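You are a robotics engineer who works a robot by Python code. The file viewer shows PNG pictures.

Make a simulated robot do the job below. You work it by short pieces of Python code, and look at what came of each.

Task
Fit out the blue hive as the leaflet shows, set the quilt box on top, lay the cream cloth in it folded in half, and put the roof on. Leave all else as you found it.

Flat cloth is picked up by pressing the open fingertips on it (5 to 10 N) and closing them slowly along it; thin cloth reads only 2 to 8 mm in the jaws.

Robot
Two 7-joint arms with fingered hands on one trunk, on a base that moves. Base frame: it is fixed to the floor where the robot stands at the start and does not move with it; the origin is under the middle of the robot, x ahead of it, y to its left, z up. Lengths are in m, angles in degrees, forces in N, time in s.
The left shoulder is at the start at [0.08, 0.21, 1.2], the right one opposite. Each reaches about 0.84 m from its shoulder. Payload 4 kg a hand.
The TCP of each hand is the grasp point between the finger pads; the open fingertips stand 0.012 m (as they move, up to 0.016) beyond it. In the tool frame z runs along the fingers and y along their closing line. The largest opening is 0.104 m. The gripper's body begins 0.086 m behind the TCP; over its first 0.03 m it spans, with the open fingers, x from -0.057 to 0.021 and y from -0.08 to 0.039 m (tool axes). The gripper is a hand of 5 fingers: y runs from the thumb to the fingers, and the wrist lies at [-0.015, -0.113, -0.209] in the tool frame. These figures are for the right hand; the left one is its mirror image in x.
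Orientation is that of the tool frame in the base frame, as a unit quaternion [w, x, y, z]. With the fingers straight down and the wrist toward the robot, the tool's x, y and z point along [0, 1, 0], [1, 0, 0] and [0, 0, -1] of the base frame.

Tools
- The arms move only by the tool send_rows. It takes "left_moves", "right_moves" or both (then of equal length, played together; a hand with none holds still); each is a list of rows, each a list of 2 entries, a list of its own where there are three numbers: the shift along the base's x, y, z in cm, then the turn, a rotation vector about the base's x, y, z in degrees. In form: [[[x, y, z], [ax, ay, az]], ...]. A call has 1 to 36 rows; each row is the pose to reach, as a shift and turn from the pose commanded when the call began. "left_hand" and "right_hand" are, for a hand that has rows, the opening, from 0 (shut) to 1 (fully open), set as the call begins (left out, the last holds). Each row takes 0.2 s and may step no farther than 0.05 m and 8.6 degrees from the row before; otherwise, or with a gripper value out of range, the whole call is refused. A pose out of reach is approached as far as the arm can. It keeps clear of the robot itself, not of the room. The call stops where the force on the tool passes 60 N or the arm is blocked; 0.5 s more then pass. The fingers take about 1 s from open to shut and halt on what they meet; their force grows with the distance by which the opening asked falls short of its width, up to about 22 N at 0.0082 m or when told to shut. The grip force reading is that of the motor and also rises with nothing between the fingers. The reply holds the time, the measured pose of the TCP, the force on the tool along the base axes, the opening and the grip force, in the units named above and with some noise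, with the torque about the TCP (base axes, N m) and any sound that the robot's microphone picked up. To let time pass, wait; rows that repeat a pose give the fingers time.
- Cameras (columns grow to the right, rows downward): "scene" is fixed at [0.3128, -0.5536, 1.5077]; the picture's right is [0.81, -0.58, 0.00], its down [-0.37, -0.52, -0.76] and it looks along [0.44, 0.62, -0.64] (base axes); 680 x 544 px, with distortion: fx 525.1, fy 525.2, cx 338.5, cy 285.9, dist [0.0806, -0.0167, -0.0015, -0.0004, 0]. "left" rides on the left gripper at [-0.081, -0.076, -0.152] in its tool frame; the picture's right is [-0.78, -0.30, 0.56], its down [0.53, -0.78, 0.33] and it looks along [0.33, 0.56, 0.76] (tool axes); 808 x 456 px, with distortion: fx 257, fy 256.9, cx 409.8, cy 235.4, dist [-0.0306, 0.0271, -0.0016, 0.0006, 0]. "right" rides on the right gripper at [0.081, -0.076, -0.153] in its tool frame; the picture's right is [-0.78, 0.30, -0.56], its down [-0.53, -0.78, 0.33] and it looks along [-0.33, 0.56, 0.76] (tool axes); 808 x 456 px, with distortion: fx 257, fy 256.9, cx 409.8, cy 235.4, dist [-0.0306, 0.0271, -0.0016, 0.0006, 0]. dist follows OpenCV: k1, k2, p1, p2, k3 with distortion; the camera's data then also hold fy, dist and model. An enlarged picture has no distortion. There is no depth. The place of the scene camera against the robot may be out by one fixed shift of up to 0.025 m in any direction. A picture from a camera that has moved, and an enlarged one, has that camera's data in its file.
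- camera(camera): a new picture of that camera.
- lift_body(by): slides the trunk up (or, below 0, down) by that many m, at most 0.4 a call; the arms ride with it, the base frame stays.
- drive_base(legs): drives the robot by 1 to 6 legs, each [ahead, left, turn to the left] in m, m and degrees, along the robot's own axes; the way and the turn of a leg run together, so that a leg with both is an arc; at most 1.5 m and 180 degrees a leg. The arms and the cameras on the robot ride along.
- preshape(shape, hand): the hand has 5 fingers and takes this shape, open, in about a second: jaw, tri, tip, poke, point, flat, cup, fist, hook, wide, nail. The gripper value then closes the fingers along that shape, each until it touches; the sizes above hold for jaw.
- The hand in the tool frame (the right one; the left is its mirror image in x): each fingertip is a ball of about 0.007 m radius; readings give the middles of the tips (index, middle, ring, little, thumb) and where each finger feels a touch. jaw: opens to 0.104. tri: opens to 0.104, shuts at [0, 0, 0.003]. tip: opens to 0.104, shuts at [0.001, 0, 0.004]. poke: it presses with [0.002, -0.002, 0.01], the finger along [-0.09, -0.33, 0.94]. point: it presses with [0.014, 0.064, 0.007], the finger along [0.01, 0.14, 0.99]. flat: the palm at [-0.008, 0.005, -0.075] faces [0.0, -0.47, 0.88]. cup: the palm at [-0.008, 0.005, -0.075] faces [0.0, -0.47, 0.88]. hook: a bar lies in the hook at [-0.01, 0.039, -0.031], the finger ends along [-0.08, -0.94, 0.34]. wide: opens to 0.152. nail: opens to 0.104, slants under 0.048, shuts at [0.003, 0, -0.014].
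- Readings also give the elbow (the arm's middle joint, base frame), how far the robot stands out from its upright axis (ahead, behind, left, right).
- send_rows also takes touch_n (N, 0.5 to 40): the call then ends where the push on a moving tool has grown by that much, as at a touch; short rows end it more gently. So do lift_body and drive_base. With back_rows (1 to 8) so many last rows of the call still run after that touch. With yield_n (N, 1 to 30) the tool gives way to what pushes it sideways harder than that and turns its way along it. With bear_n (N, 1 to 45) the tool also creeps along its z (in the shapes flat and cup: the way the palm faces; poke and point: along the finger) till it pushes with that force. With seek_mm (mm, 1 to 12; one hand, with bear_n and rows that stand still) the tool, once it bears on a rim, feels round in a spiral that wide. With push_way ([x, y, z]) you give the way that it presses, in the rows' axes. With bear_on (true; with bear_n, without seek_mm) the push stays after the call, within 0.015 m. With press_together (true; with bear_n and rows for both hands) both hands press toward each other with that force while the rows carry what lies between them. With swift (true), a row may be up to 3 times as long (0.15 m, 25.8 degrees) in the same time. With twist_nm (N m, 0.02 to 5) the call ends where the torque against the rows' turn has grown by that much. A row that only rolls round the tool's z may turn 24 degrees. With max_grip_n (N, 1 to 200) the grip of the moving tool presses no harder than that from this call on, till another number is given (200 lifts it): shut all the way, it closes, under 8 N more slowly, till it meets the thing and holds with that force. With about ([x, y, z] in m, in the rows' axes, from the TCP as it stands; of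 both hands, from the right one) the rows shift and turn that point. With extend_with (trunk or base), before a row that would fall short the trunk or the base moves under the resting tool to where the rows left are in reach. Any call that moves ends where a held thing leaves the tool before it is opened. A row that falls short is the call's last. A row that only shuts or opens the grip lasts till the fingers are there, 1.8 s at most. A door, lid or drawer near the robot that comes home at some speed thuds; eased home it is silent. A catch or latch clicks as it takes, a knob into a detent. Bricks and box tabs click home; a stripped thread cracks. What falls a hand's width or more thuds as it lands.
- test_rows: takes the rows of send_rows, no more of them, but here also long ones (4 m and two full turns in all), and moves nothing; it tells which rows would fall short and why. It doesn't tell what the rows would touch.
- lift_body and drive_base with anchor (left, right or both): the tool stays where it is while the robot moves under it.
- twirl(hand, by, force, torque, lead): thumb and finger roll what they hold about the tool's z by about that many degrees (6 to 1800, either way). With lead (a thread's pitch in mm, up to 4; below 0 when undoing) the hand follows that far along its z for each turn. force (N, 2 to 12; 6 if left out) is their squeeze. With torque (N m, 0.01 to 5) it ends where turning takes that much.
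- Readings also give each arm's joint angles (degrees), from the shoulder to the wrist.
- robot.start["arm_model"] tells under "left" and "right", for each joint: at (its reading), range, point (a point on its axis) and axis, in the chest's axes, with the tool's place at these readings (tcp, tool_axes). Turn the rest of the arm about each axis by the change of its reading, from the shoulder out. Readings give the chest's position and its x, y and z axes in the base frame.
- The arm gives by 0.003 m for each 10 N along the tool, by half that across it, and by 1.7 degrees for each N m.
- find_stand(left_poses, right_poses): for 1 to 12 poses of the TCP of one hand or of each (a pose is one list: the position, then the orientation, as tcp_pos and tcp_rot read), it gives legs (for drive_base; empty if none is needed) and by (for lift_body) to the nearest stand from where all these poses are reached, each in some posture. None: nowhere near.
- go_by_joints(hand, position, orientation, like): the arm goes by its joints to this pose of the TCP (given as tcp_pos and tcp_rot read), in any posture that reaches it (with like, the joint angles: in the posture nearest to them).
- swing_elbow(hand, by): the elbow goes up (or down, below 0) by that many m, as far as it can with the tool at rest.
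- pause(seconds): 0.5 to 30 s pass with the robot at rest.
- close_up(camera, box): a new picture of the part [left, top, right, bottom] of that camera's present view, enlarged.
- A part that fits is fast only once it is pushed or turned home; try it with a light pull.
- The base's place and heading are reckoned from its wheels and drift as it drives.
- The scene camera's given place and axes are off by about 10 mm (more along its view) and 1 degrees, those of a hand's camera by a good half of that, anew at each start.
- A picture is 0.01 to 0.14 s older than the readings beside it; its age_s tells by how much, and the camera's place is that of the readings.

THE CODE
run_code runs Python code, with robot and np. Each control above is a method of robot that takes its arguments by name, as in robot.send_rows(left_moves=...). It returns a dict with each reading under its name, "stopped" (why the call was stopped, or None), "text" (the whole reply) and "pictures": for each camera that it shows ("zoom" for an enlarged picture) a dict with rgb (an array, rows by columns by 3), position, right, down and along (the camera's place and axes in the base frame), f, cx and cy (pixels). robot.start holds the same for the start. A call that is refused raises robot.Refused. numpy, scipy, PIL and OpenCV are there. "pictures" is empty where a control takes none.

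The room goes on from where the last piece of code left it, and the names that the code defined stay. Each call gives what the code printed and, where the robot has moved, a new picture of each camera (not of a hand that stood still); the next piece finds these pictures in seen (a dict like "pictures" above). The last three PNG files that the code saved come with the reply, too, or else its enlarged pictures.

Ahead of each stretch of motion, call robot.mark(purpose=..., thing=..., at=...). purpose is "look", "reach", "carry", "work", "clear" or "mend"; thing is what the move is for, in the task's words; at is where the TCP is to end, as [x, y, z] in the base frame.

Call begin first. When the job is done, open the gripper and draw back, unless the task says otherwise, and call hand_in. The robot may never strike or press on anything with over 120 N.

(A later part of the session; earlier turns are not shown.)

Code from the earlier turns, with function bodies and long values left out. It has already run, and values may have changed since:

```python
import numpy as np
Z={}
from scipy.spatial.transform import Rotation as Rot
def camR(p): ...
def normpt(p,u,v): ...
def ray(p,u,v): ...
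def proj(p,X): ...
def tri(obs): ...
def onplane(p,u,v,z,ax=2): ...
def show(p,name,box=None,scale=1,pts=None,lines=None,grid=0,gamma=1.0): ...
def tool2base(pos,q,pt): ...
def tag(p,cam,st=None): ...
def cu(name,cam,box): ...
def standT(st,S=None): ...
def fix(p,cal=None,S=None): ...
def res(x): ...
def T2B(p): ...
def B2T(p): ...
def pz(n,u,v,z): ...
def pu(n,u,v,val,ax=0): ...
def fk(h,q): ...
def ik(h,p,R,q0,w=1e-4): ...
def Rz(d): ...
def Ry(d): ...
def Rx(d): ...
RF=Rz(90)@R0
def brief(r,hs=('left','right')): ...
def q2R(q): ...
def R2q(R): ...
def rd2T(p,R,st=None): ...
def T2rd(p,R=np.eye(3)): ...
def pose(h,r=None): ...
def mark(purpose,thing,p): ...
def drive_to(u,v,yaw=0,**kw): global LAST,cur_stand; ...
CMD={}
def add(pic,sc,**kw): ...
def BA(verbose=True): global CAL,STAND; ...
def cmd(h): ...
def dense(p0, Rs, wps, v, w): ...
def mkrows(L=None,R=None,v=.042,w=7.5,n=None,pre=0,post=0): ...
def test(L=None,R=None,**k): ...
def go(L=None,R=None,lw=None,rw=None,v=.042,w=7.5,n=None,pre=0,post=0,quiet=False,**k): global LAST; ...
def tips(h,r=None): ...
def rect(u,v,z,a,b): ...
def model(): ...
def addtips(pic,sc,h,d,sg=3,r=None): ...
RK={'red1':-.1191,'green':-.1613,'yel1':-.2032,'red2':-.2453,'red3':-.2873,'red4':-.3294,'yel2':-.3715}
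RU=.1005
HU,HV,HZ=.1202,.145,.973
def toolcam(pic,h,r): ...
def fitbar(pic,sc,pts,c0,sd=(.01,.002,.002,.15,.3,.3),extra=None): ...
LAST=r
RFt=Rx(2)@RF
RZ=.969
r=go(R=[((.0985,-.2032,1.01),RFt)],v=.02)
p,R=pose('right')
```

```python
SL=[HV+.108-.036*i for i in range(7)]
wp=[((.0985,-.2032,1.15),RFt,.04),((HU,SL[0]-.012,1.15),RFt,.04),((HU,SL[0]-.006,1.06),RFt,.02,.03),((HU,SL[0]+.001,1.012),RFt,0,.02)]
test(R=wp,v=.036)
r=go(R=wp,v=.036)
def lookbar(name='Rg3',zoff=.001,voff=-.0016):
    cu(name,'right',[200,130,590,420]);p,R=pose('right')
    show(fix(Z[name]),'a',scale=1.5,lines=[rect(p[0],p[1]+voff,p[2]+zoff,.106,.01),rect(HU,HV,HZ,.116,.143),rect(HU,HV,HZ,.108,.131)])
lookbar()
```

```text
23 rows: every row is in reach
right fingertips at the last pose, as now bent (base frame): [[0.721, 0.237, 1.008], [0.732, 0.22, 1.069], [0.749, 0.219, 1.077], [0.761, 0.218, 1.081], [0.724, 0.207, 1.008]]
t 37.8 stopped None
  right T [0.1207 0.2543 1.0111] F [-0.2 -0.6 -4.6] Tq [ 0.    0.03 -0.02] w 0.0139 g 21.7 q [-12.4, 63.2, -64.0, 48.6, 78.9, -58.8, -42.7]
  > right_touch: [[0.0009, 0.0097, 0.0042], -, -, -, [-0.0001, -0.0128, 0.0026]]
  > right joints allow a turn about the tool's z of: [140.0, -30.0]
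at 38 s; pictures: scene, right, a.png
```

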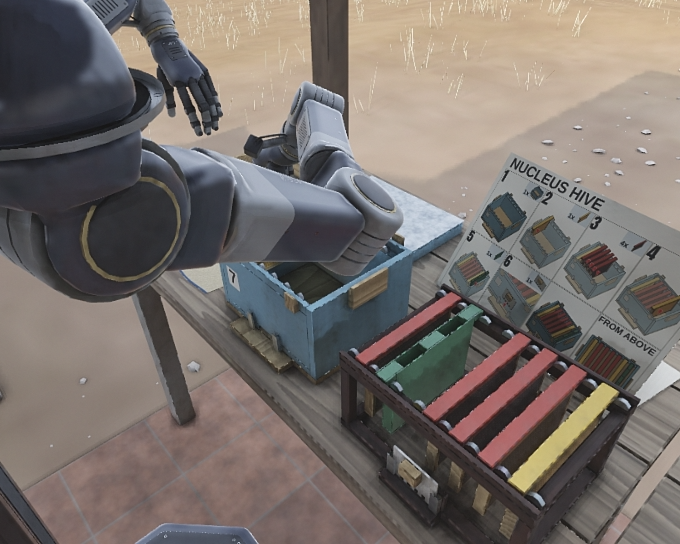

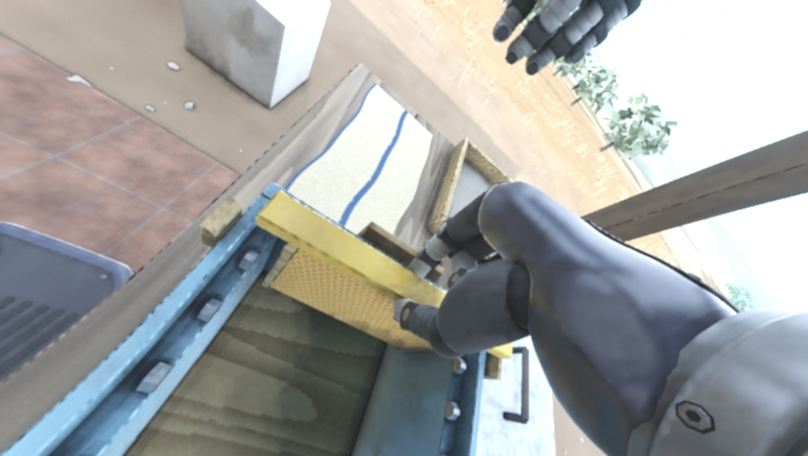

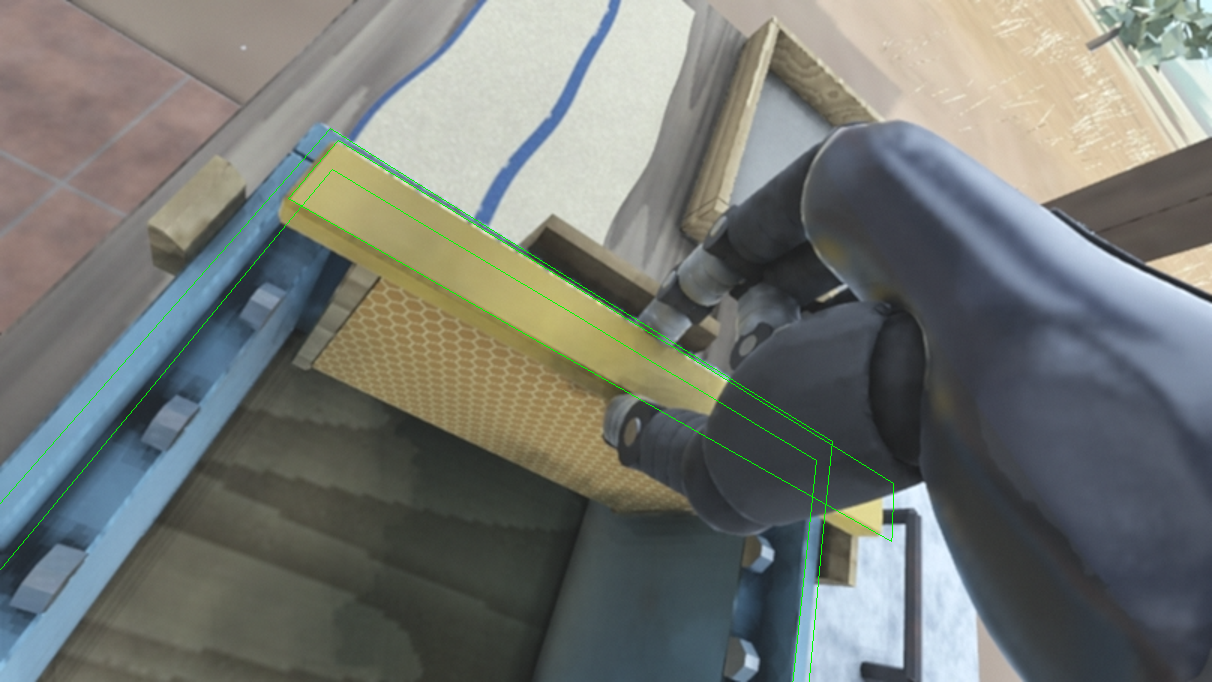

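```python
cu('Rm1','right',[120,170,330,410]);cu('Rm2','right',[410,320,560,456])
show(Z['Rm1'],'a',scale=2,box=[200,0,650,455]);show(Z['Rm2'],'b',scale=2,box=[150,0,650,455])
```

```text
at 38 s; pictures: a.png, b.png
```

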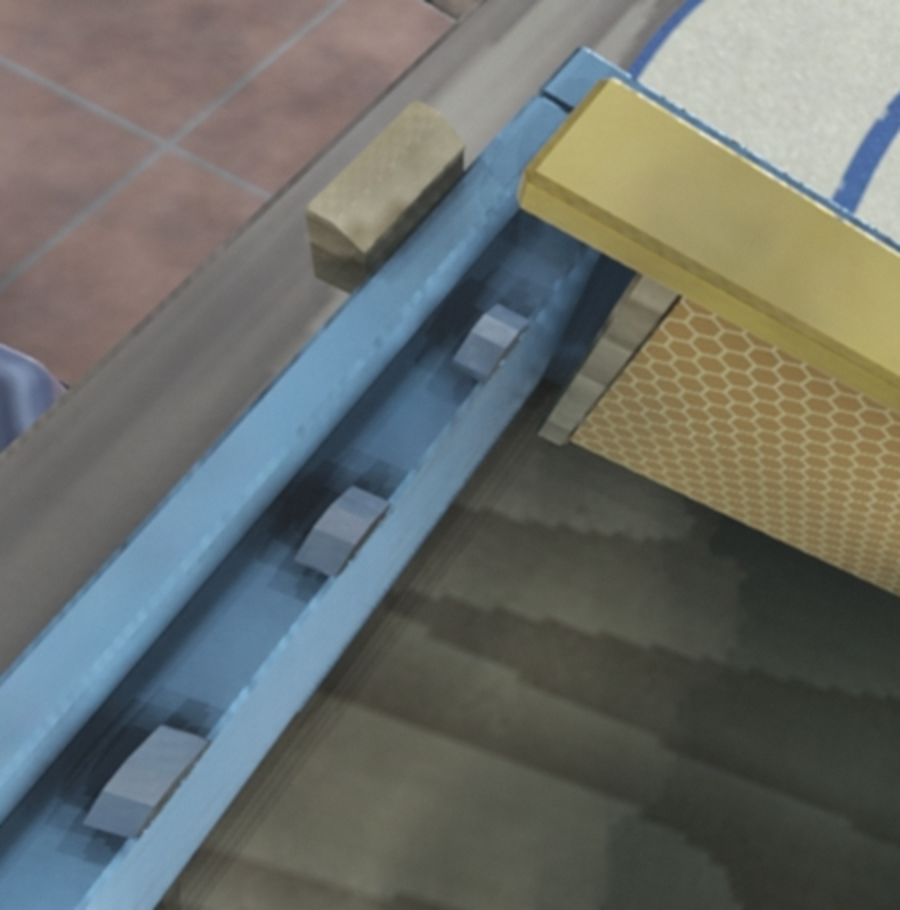

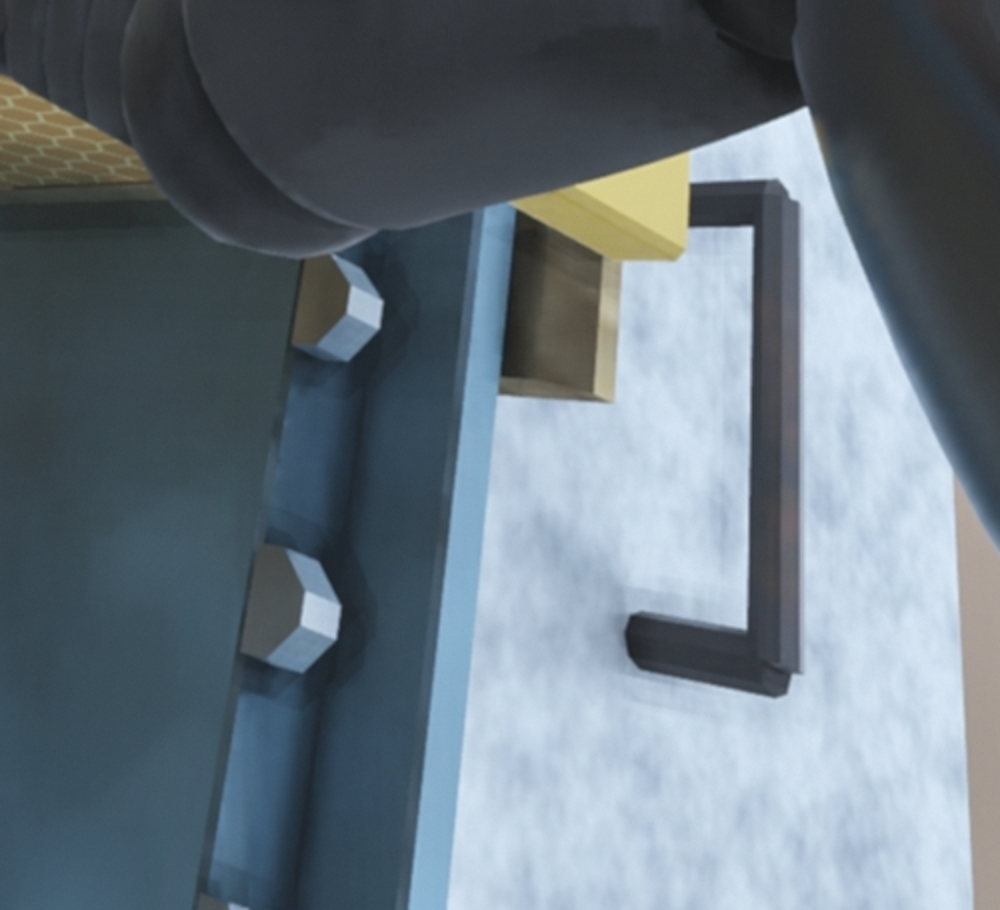

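```python
f1=lambda u,v,z:pz('Rm1',200+u/2-.25,v/2-.25,z);f2=lambda u,v,z:pz('Rm2',150+u/2-.25,v/2-.25,z)
for dz in (0,.002):
    za=.968+dz;zh=.973+dz
    print(dz,'front sp',[f1(u,v,za)[:2] for u,v in [(493,334),(344,527),(150,775)]],'back sp',[f2(u,v,za)[:2] for u,v in [(364,308),(320,615)]])
    print('  rim front out/in',f1(200,467,zh)[:2],f1(200,560,zh)[:2],'corner',f1(583,46,zh)[:2],'back in/out',f2(437,600,zh)[:2],f2(476,600,zh)[:2])
p,R=pose('right')
for zb in (p[2],p[2]+.002):
    print(zb,f1(611,77,zb),f1(524,172,zb),f2(688,248,zb))
```

```text
0 front sp [array([0.0192, 0.233 ]), array([0.0194, 0.1978]), array([0.0194, 0.1635])] back sp [array([0.213 , 0.2332]), array([0.2131, 0.1978])]
  rim front out/in [0.0006 0.1973] [0.0083 0.1871] corner [0.0007 0.2881] back in/out [0.2272 0.2037] [0.2339 0.2055]
0.002 front sp [array([0.0194, 0.2324]), array([0.0196, 0.1976]), array([0.0196, 0.1637])] back sp [array([0.2111, 0.2327]), array([0.2112, 0.1976])]
  rim front out/in [0.001  0.1971] [0.0086 0.187 ] corner [0.0011 0.2869] back in/out [0.2251 0.2034] [0.2318 0.2052]
1.0111 [0.0145 0.2628 1.0111] [0.0139 0.2422 1.0111] [0.2227 0.2442 1.0111]
1.0131000000000001 [0.0148 0.2616 1.0131] [0.0143 0.2413 1.0131] [0.2202 0.2433 1.0131]
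at 38 s; pictures: none, as the robot has not moved
```

```python
HU,HV,HZ=.1172,.1437,.974
SL=[HV+.1077-.0359*i for i in range(7)]
c=cmd('right')[0];p=pose('right')[0];print(c,p)
r=go(R=[((.1188,.2517,.995),RFt,.005),((.1188,.2517,.970),RFt)],v=.01,touch_n=3)
print(tips('right')[[0,4]])
lookbar()
```

```text
[0.1202 0.254  1.012 ] [0.1207 0.2543 1.0111]
t 40.1 stopped stopped in row 5 (right hand): the force on the tool changed by as much as was asked; the commanded pose now lies on the row's line, as far along as the tool got
  right T [0.1176 0.2508 0.9742] F [-0.2 -1.2 -3.6] Tq [ 0.01 -0.02  0.  ] w 0.0135 g 22.2 q [-13.3, 59.8, -63.4, 45.5, 78.4, -56.0, -46.7]
  > right_touch: [[0.001, 0.0097, 0.0041], -, -, -, [-0.0001, -0.0139, 0.0033]]
  > right joints allow a turn about the tool's z of: [130.0, -30.0]
  > stopped in row 5 (right hand): the force on the tool changed by as much as was asked; the commanded pose now lies on the row's line, as far along as the tool got
[[0.117  0.2636 0.9703]
 [0.1174 0.2329 0.9703]]
at 40 s; pictures: scene, right, a.png
```

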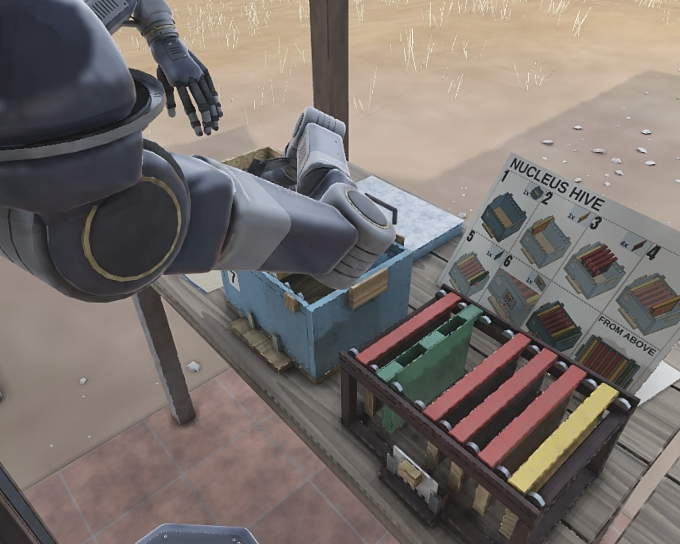

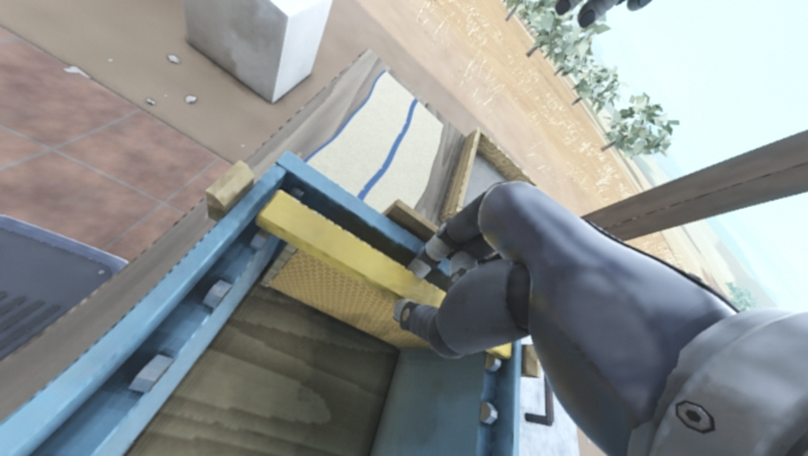

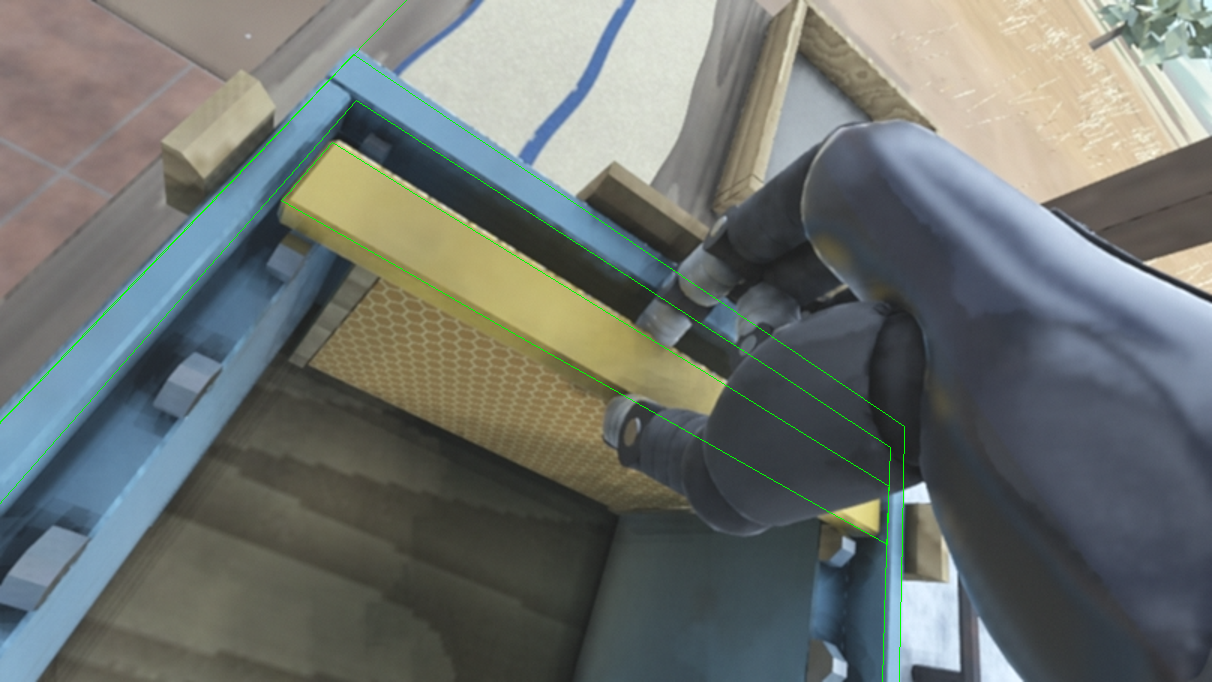

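```python
r=go(R=[((.1183,.2508,.9645),RFt)],v=.004,touch_n=6)
print(tips('right')[[0,4]])
lookbar()
```

```text
t 41.2 stopped stopped in row 3 (right hand): the force on the tool changed by as much as was asked; the commanded pose now lies on the row's line, as far along as the tool got
  right T [0.1181 0.2511 0.9739] F [-1.  -1.3 -2.7] Tq [0.06 0.   0.03] w 0.0134 g 21.4 q [-13.6, 59.8, -63.0, 45.1, 78.5, -56.1, -47.2]
  > right_touch: [[0.0005, 0.0094, 0.003], -, -, -, [-0.0002, -0.0132, 0.0031]]
  > right joints allow a turn about the tool's z of: [130.0, -30.0]
  > stopped in row 3 (right hand): the force on the tool changed by as much as was asked; the commanded pose now lies on the row's line, as far along as the tool got
[[0.1174 0.2625 0.9709]
 [0.118  0.2332 0.97  ]]
at 41 s; pictures: scene, a.png
```

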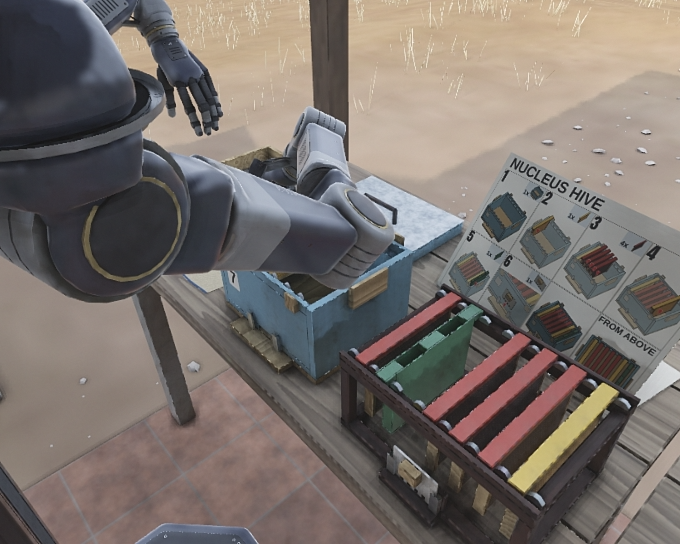

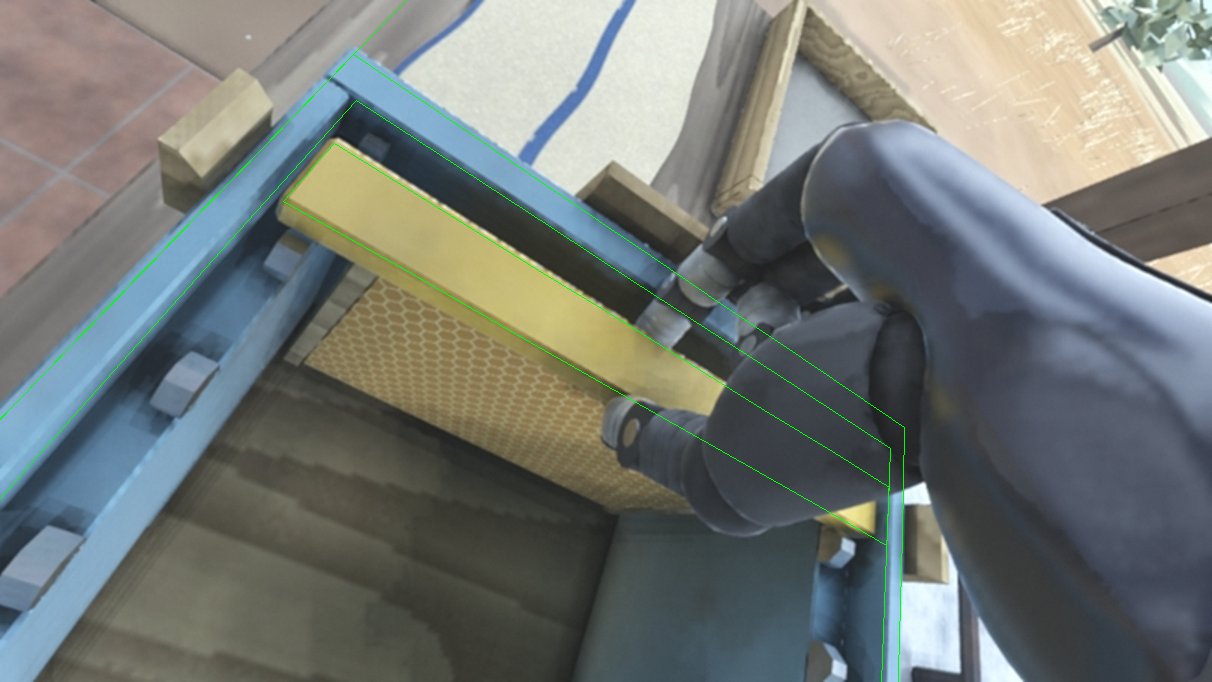

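```python
mark('clear','yellow frame',[.118,.24,1.02])
p=cmd('right')[0]
r=go(R=[(p+[0,-.0005,.003],RFt)],n=3,rw=.026)
r=go(R=[(p+[0,-.002,.02],RFt,.015),((.117,.235,1.02),RFt)],v=.025)
def lookhive(name='Rv',n=7,box=[100,130,590,456]):
    cu(name,'right',box)
    show(fix(Z[name]),'a',scale=1.5,lines=[rect(HU,SL[i],.9645,.106,.01) for i in range(n)]+[rect(HU,HV,HZ,.116,.143)])
lookhive(n=1)
```

```text
t 42.3 stopped None
  right T [0.1198 0.2491 0.9775] F [-0.5 -4.4  0.4] Tq [0.02 0.03 0.03] w 0.0246 g 0.0 q [-13.4, 60.1, -63.3, 45.7, 77.8, -56.3, -46.3]
  > right_touch: [[0.0015, 0.0199, 0.0027], -, -, -, -]
  > right joints allow a turn about the tool's z of: [130.0, -30.0]
t 43.7 stopped None
  right T [0.1196 0.2366 1.0207] F [ 0.4 -0.4  0.4] Tq [-0.01  0.03  0.  ] w 0.0276 g 0.1 q [-8.8, 61.8, -63.0, 54.0, 76.1, -61.5, -41.0]
  > right joints allow a turn about the tool's z of: [150.0, -40.0]
at 44 s; pictures: scene, right, a.png
```

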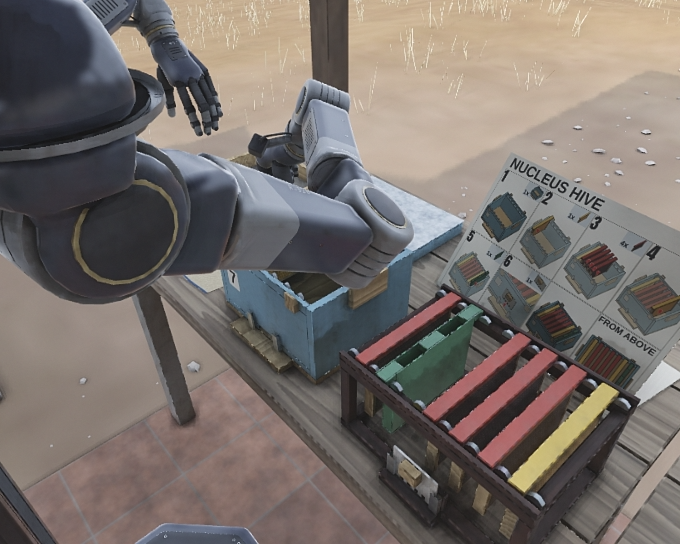

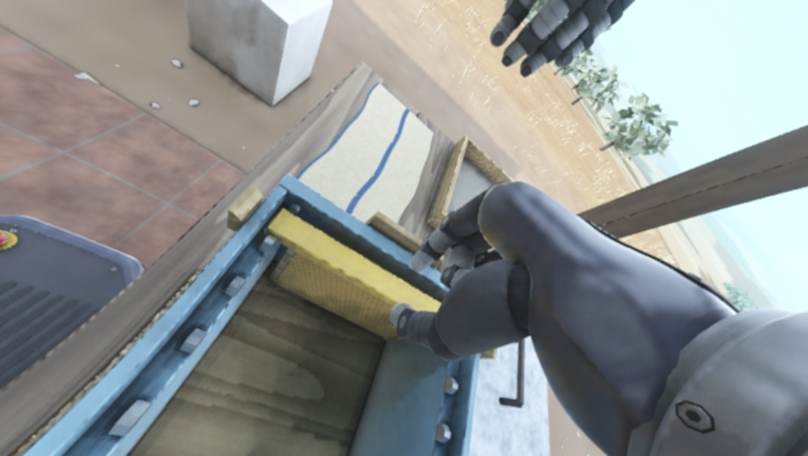

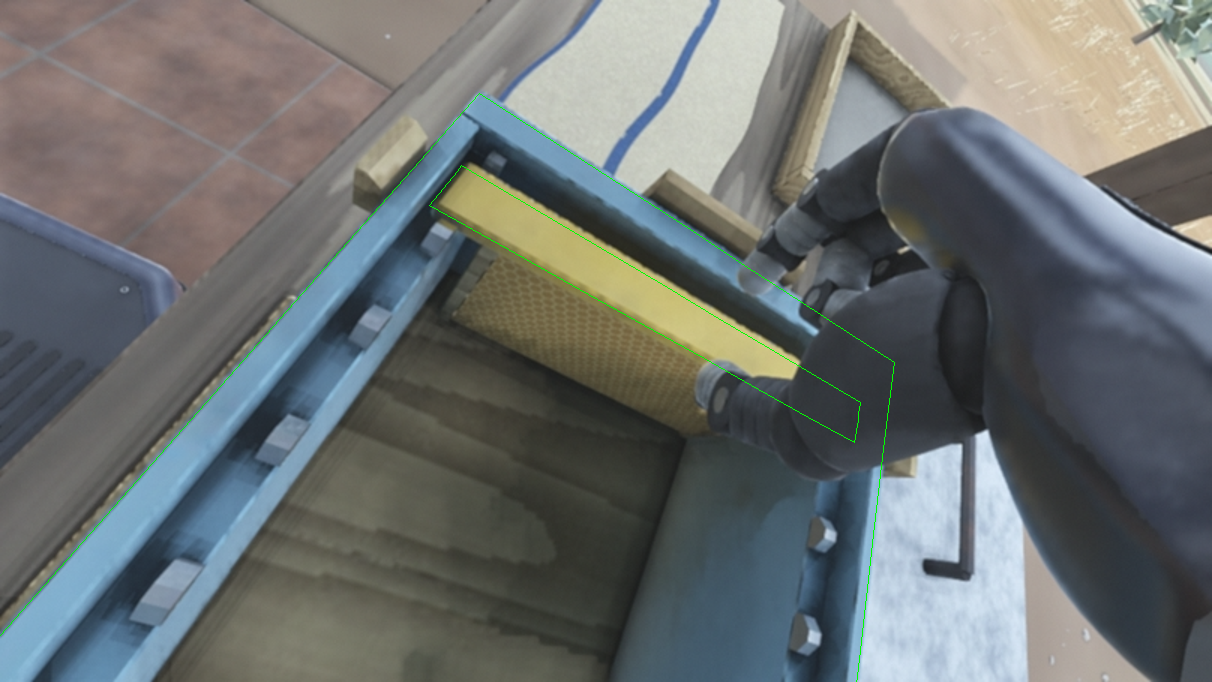

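```python
def sync(h,g=.6):
    p,R=pose(h);c,Rc=cmd(h)
    CMD[h]=(c+g*(p-c),Rot.from_rotvec(g*Rot.from_matrix(R@Rc.T).as_rotvec()).as_matrix()@Rc)
RU=.0995
def approach(k,thing):
    sync('right',.8)
    mark('reach',thing,[RU,RK[k]+.001,.968])
    r=go(R=[((RU,RK[k]+.001,1.025),RFt,.04),((RU,RK[k]+.001,.985),RFt)],v=.042)
    sync('right',.5);print(np.array(r['right_fingertips'])[[0,4]])
    cu('Rg5','right',[230,150,560,400]);show(fix(Z['Rg5']),'a',scale=1.5,lines=[rect(RU,RK[k],RZ,.106,.01)])
approach('red1','red frame')
cu('Sv','scene',[215,185,420,330]);show(fix(Z['Sv']),'b',scale=1.5,lines=[rect(HU,SL[0],.9645,.106,.01)])
```

```text
t 47.0 stopped None
  right T [ 0.0992 -0.1189  0.9836] F [-1.1 -0.8  0. ] Tq [-0.03  0.01  0.  ] w 0.0276 g 0.1 q [50.2, 47.3, -69.4, 78.5, 80.9, -84.8, -72.6]
  > right joints allow a turn about the tool's z of: [160.0, -120.0]
[[ 0.0002  0.0206  0.0033]
 [-0.0005 -0.0211  0.0026]]
at 47 s; pictures: scene, right, a.png, b.png
```

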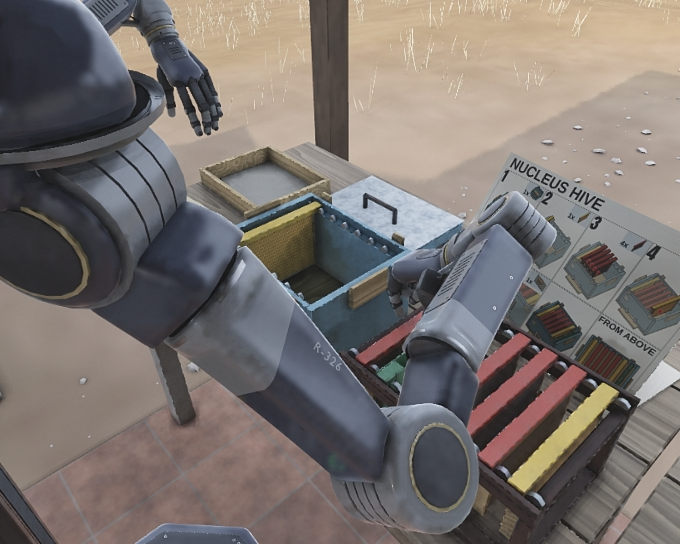

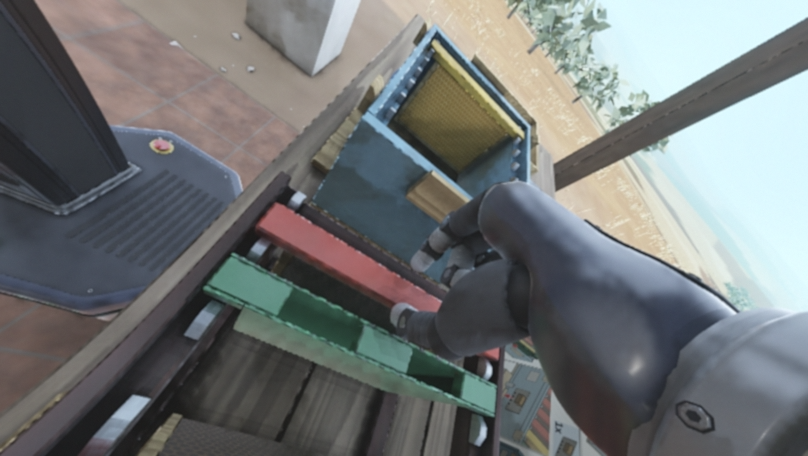

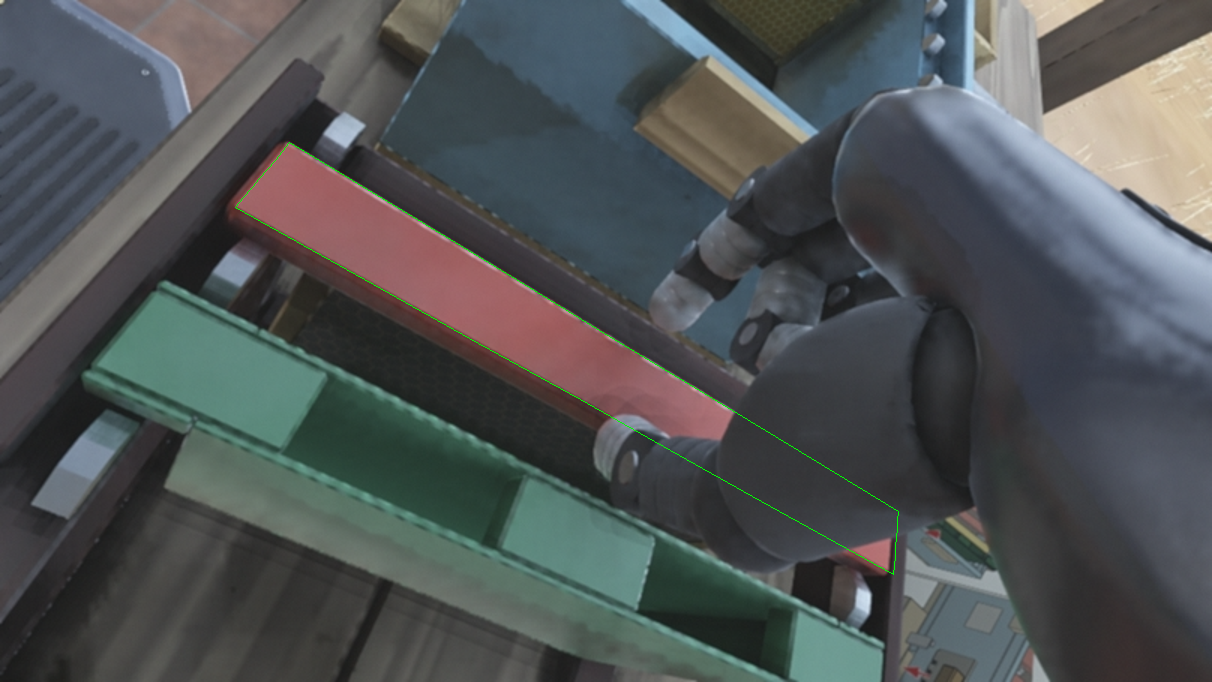

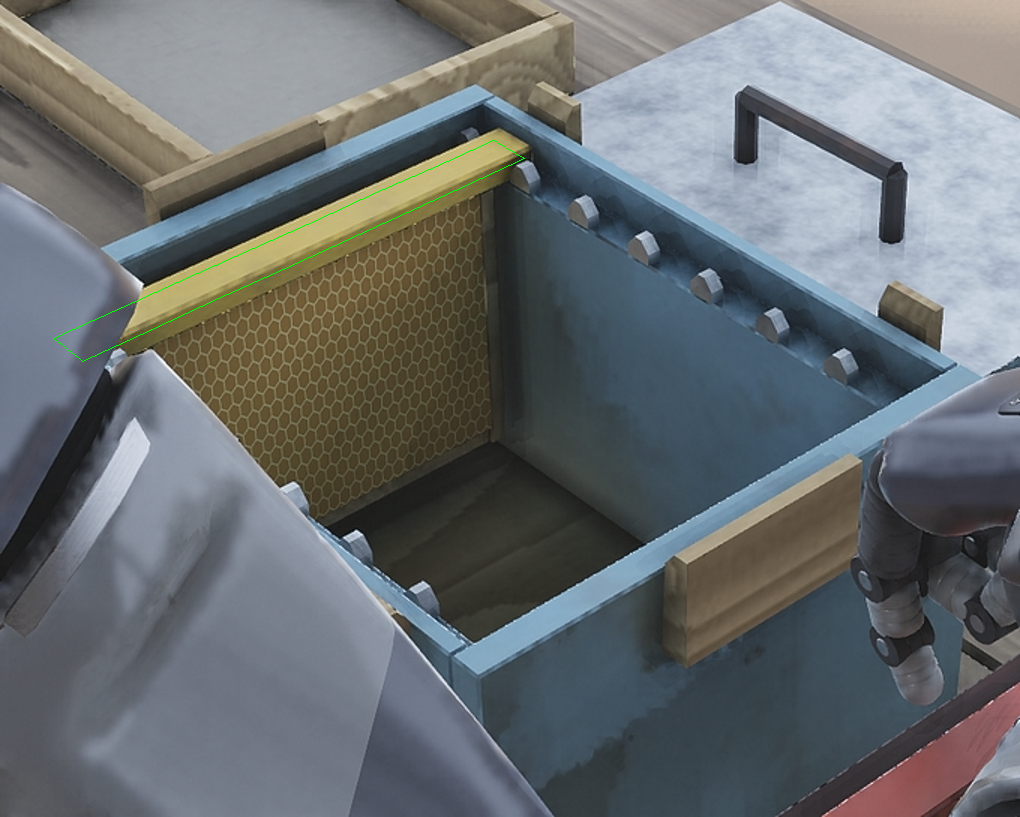

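```python
import re
def touch(h,r=None):
    r=r or LAST;m=re.search(h+r'_touch: (.*)',r['text'])
    if not m: return [None]*5
    return eval(re.sub(r'-(?=[,\]])','None',m.group(1)))
def pick(k,du=0,dv=0,z=.9675):
    r=go(R=[((RU-.0005+du,RK[k]+.0005+dv,z),RFt)],v=.008,touch_n=7,quiet=True);brief(r,['right'])
    T=tips('right');print('tips z',T[[0,4],2])
    if T[[0,4],2].max()>.9668: return False
    r=go(R=[(cmd('right')[0],None)],n=1,rw=0)
    t=touch('right');return t[0] is not None and t[4] is not None and r['right_gripper_width']>.011
def carry(i,thing,doff=-.006):
    t=touch('right');yb=(t[0][1]+t[4][1])/2;p=cmd('right')[0]
    vt=SL[i]-yb-.0005;ut=HU-.0003
    mark('carry',thing,[ut,vt,.97])
    r=go(R=[((p[0],p[1],p[2]+.03),RFt,.01,.02),((p[0],p[1],1.15),RFt,.04),((ut,vt+doff,1.15),RFt,.04),((ut,vt+doff/2,1.06),RFt,.02,.03),((ut,vt,.997),RFt,0,.022)],v=.036)
    sync('right',.5)
    cu('Rg3','right',[200,130,590,420]);p,R=pose('right')
    show(fix(Z['Rg3']),'a',scale=1.5,lines=[rect(HU,SL[i],p[2]+.0015,.106,.01),rect(HU,HV,HZ,.116,.143)])
    return ut,vt
ok=pick('red1');print(ok)
if ok: ut,vt=carry(1,'red frame')
```

```text
t 48.1 stopped None
  right T [ 0.0982 -0.1187  0.9666] F [-0.1  0.8 -0.1] Tq [-0.03 -0.01 -0.04] w 0.0273 g 0.1 q [50.2, 45.8, -69.9, 76.8, 79.9, -83.6, -74.6]
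  > right_touch: [-, -, -, -, [-0.0001, -0.0258, 0.0]]
  > right joints allow a turn about the tool's z of: [160.0, -120.0]
tips z [0.964  0.9633]
t 49.4 stopped None
  right T [ 0.0986 -0.1191  0.9661] F [ 0.1 -2.   0.6] Tq [-0.04  0.02 -0.04] w 0.0151 g 21.9 q [50.4, 45.5, -69.9, 77.0, 79.8, -83.4, -74.9]
  > right_touch: [[0.0009, 0.0105, 0.004], -, -, -, [-0.0009, -0.0121, 0.0022]]
  > right joints allow a turn about the tool's z of: [160.0, -120.0]
True
t 54.8 stopped None
  right T [0.1149 0.2144 0.9968] F [ 0.4  0.6 -1.1] Tq [ 0.03 -0.   -0.01] w 0.0138 g 22.2 q [-4.6, 59.3, -66.5, 56.7, 77.2, -59.2, -42.9]
  > right_touch: [[0.001, 0.011, 0.0038], -, -, -, [0.0001, -0.0125, 0.0033]]
  > right joints allow a turn about the tool's z of: [150.0, -40.0]
at 55 s; pictures: scene, right, a.png
```

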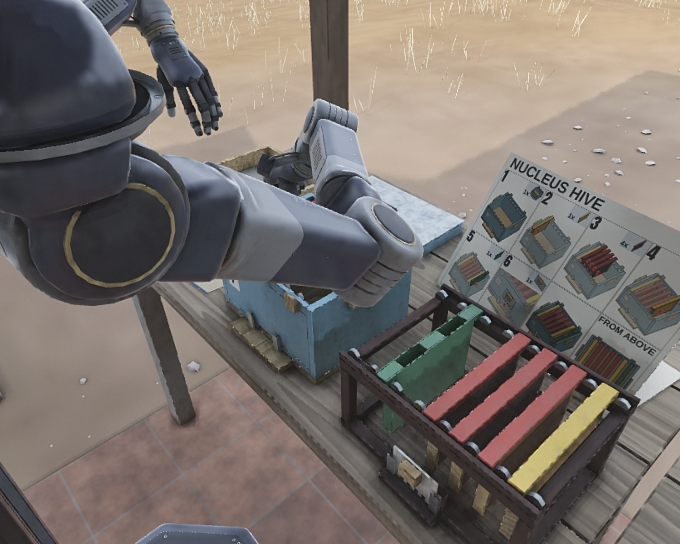

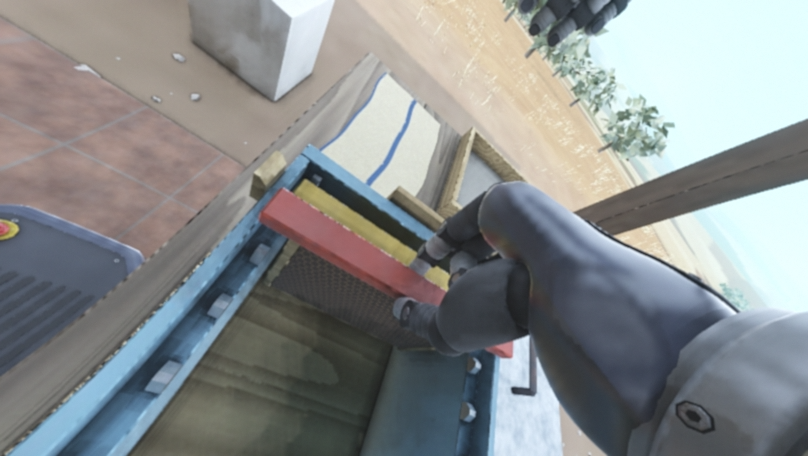

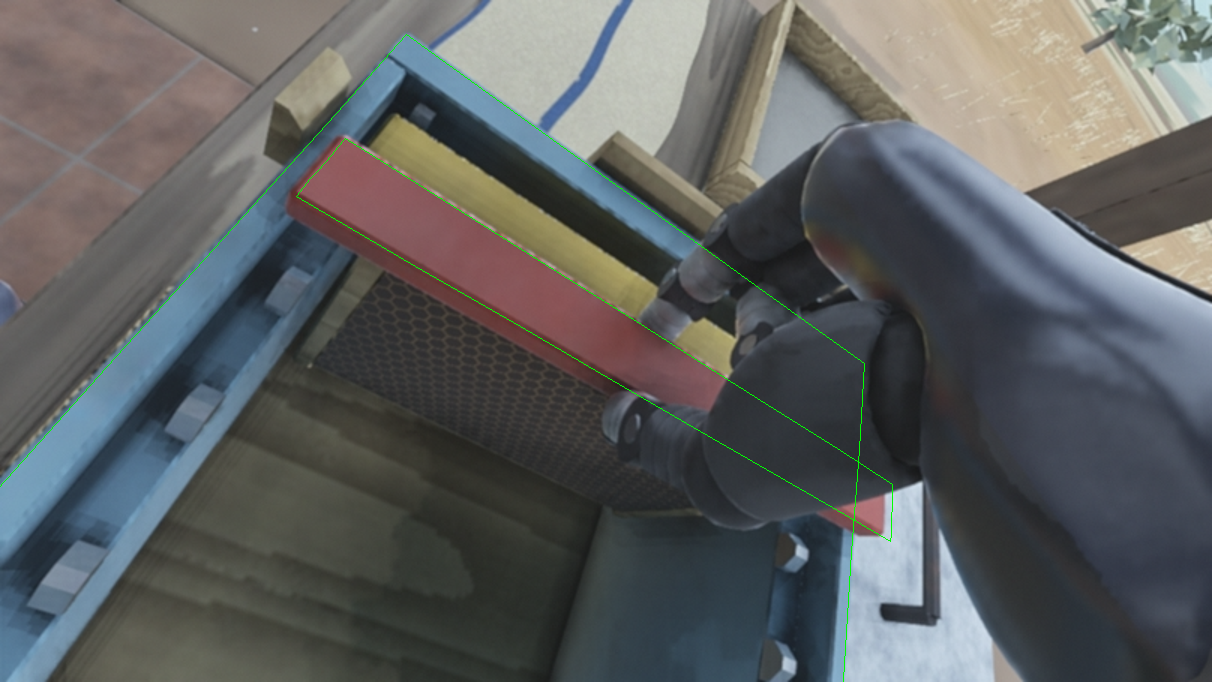

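```python
def lower(ut,vt,z=.9645,R=None,tn=5):
    R=RFt if R is None else R
    r=go(R=[((ut,vt,.987),R,.004),((ut,vt,z),R)],v=.01,touch_n=tn)
    return pose('right')[0]
def release(thing,wd=.026):
    p,R=cmd('right');mark('clear',thing,p+[0,0,.03])
    r=go(R=[(p+[0,-.0005,.0025],R)],n=3,rw=wd,quiet=True);brief(r,['right'])
def approach(k,thing,n):
    p=cmd('right')[0]
    mark('reach',thing,[RU,RK[k]+.001,.968])
    r=go(R=[(p+[0,-.001,.02],RFt,.005,.015),((p[0],p[1]-.003,1.025),RFt,.025,.03),((RU,RK[k]+.001,1.025),RFt,.04),((RU,RK[k]+.001,.986),RFt)],v=.042)
    sync('right',.8);print(np.array(r['right_fingertips'])[[0,4]])
    cu('Rg5','right',[230,150,560,400]);show(fix(Z['Rg5']),'a',scale=1.5,lines=[rect(RU,RK[k],RZ,.106,.01)])
    cu('Sv','scene',[215,185,420,330]);show(fix(Z['Sv']),'b',scale=1.5,lines=[rect(HU,SL[i],.968,.106,.01) for i in range(n)])
p=lower(ut+.0005,vt)
if p[2]<.972:
    release('red frame');approach('red2','red frame',2)
else: lookbar()
```

```text
t 56.9 stopped stopped in row 4 (right hand): the force on the tool changed by as much as was asked; the commanded pose now lies on the row's line, as far along as the tool got
  right T [0.1165 0.2154 0.9672] F [-0.1 -0.8  0.2] Tq [ 0.02  0.03 -0.01] w 0.0134 g 22.5 q [-5.8, 57.6, -67.6, 52.6, 78.6, -56.0, -46.7]
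  > right_touch: [[0.0014, 0.0105, 0.0044], -, -, -, [0.0002, -0.0123, 0.0023]]
  > right joints allow a turn about the tool's z of: [150.0, -40.0]
  > stopped in row 4 (right hand): the force on the tool changed by as much as was asked; the commanded pose now lies on the row's line, as far along as the tool got
t 58.8 stopped None
  right T [0.1174 0.2134 0.971 ] F [-0.3 -6.4  0.9] Tq [ 0.04 -0.02  0.02] w 0.025 g 0.0 q [-5.4, 57.7, -67.6, 53.0, 78.5, -56.3, -46.5]
  > right_touch: [[0.0002, 0.0283, 0.001], -, -, -, -]
  > right joints allow a turn about the tool's z of: [150.0, -40.0]
t 63.2 stopped None
  right T [ 0.1012 -0.2429  0.9847] F [-0.4  0.   0.3] Tq [-0.01  0.05  0.01] w 0.0273 g 0.1 q [59.0, 54.3, -68.8, 66.5, 88.0, -92.1, -89.2]
  > right joints allow a turn about the tool's z of: [170.0, -100.0]
[[ 0.0006  0.0199  0.004 ]
 [ 0.0002 -0.0216  0.0032]]
at 63 s; pictures: scene, right, a.png, b.png
```

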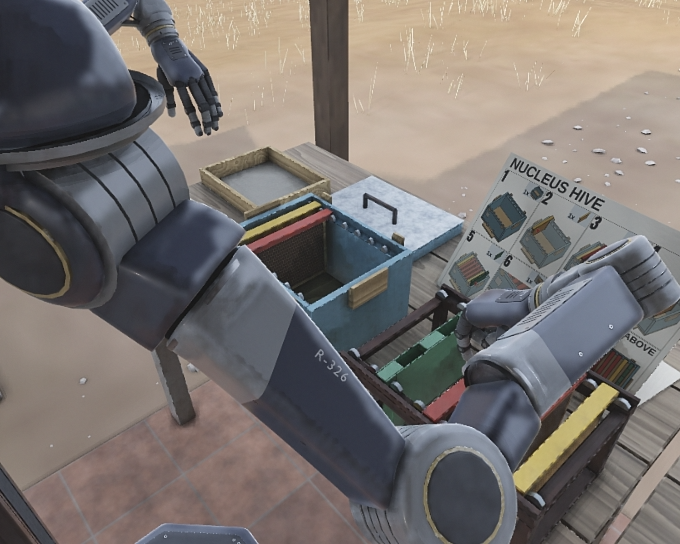

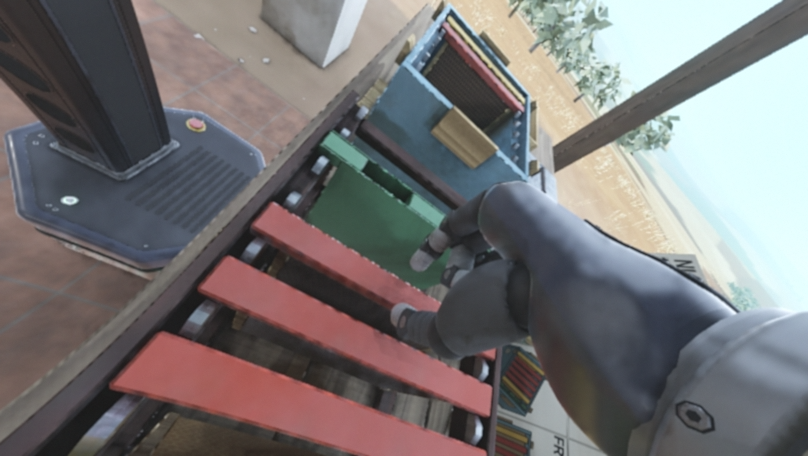

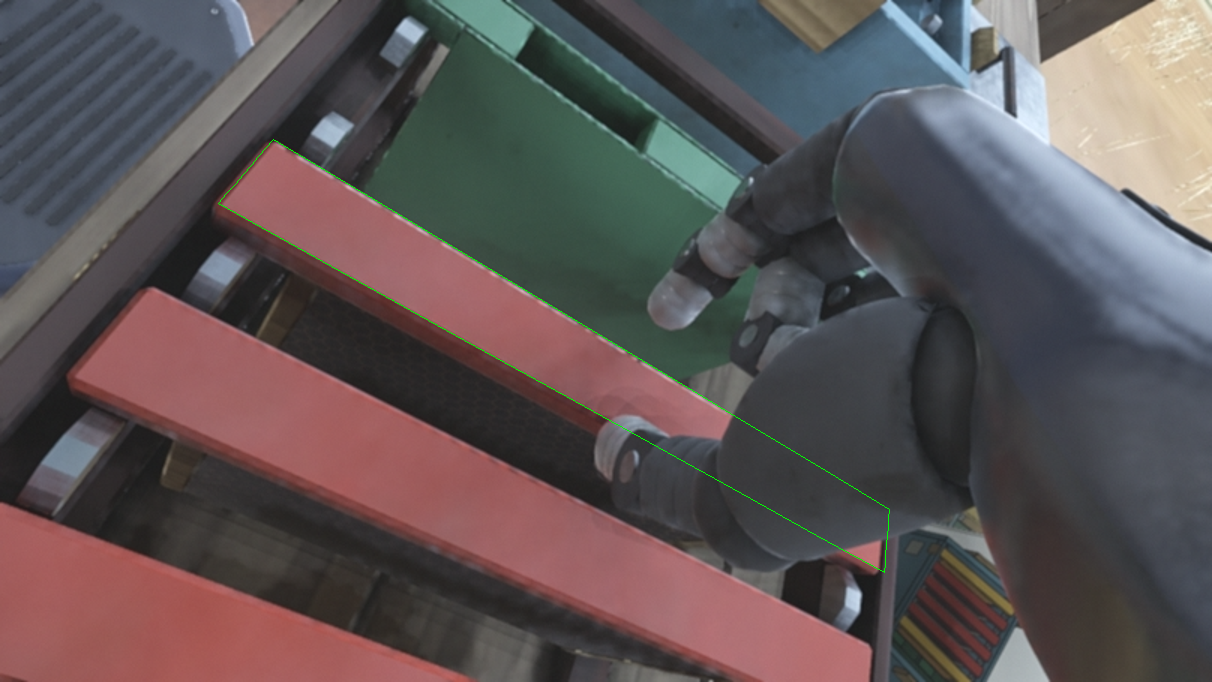

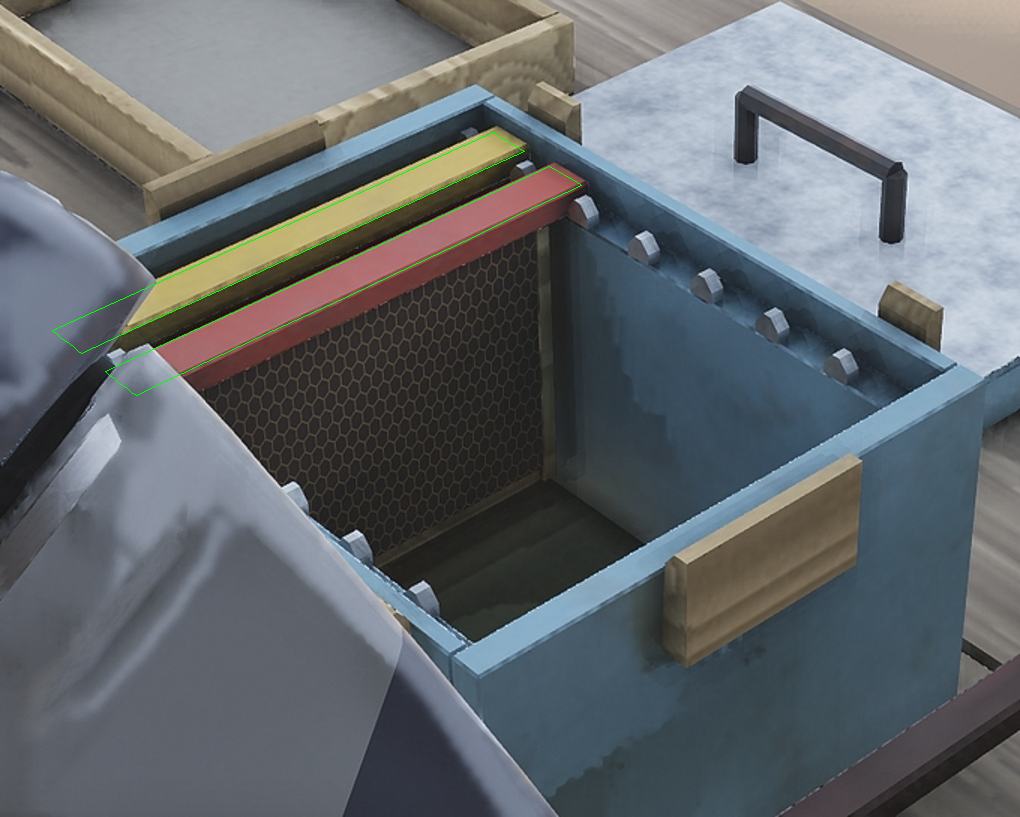

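```python
def release(thing,wd=.026):
    p,R=cmd('right');mark('clear',thing,p+[0,0,.03])
    r=go(R=[(p+[0,-.002,.003],R)],n=3,rw=wd,quiet=True);brief(r,['right'])
ok=pick('red2');print(ok)
if ok: ut,vt=carry(2,'red frame')
```

```text
t 64.3 stopped None
  right T [ 0.0996 -0.2441  0.9679] F [0.6 0.4 0.6] Tq [-0.   -0.01 -0.04] w 0.0273 g 0.0 q [59.1, 52.6, -69.1, 64.7, 87.0, -90.9, -91.7]
  > right joints allow a turn about the tool's z of: [180.0, -100.0]
tips z [0.9647 0.9639]
t 65.6 stopped None
  right T [ 0.0997 -0.2444  0.9678] F [0.6 0.1 0.2] Tq [0.01 0.02 0.  ] w 0.0152 g 21.6 q [59.2, 52.6, -69.1, 64.8, 87.0, -90.9, -91.7]
  > right_touch: [[-0.0003, 0.0093, 0.0042], -, -, -, [0.0001, -0.0116, 0.0028]]
  > right joints allow a turn about the tool's z of: [180.0, -100.0]
True
t 71.4 stopped None
  right T [0.1157 0.1794 0.9972] F [-0.6 -0.1 -1.1] Tq [-0.02  0.   -0.04] w 0.0144 g 22.3 q [3.1, 60.0, -72.5, 62.2, 81.2, -59.0, -43.3]
  > right_touch: [[0.0025, 0.0112, 0.0031], -, -, -, [-0.0011, -0.0113, 0.0032]]
  > right joints allow a turn about the tool's z of: [170.0, -50.0]
at 71 s; pictures: scene, right, a.png
```

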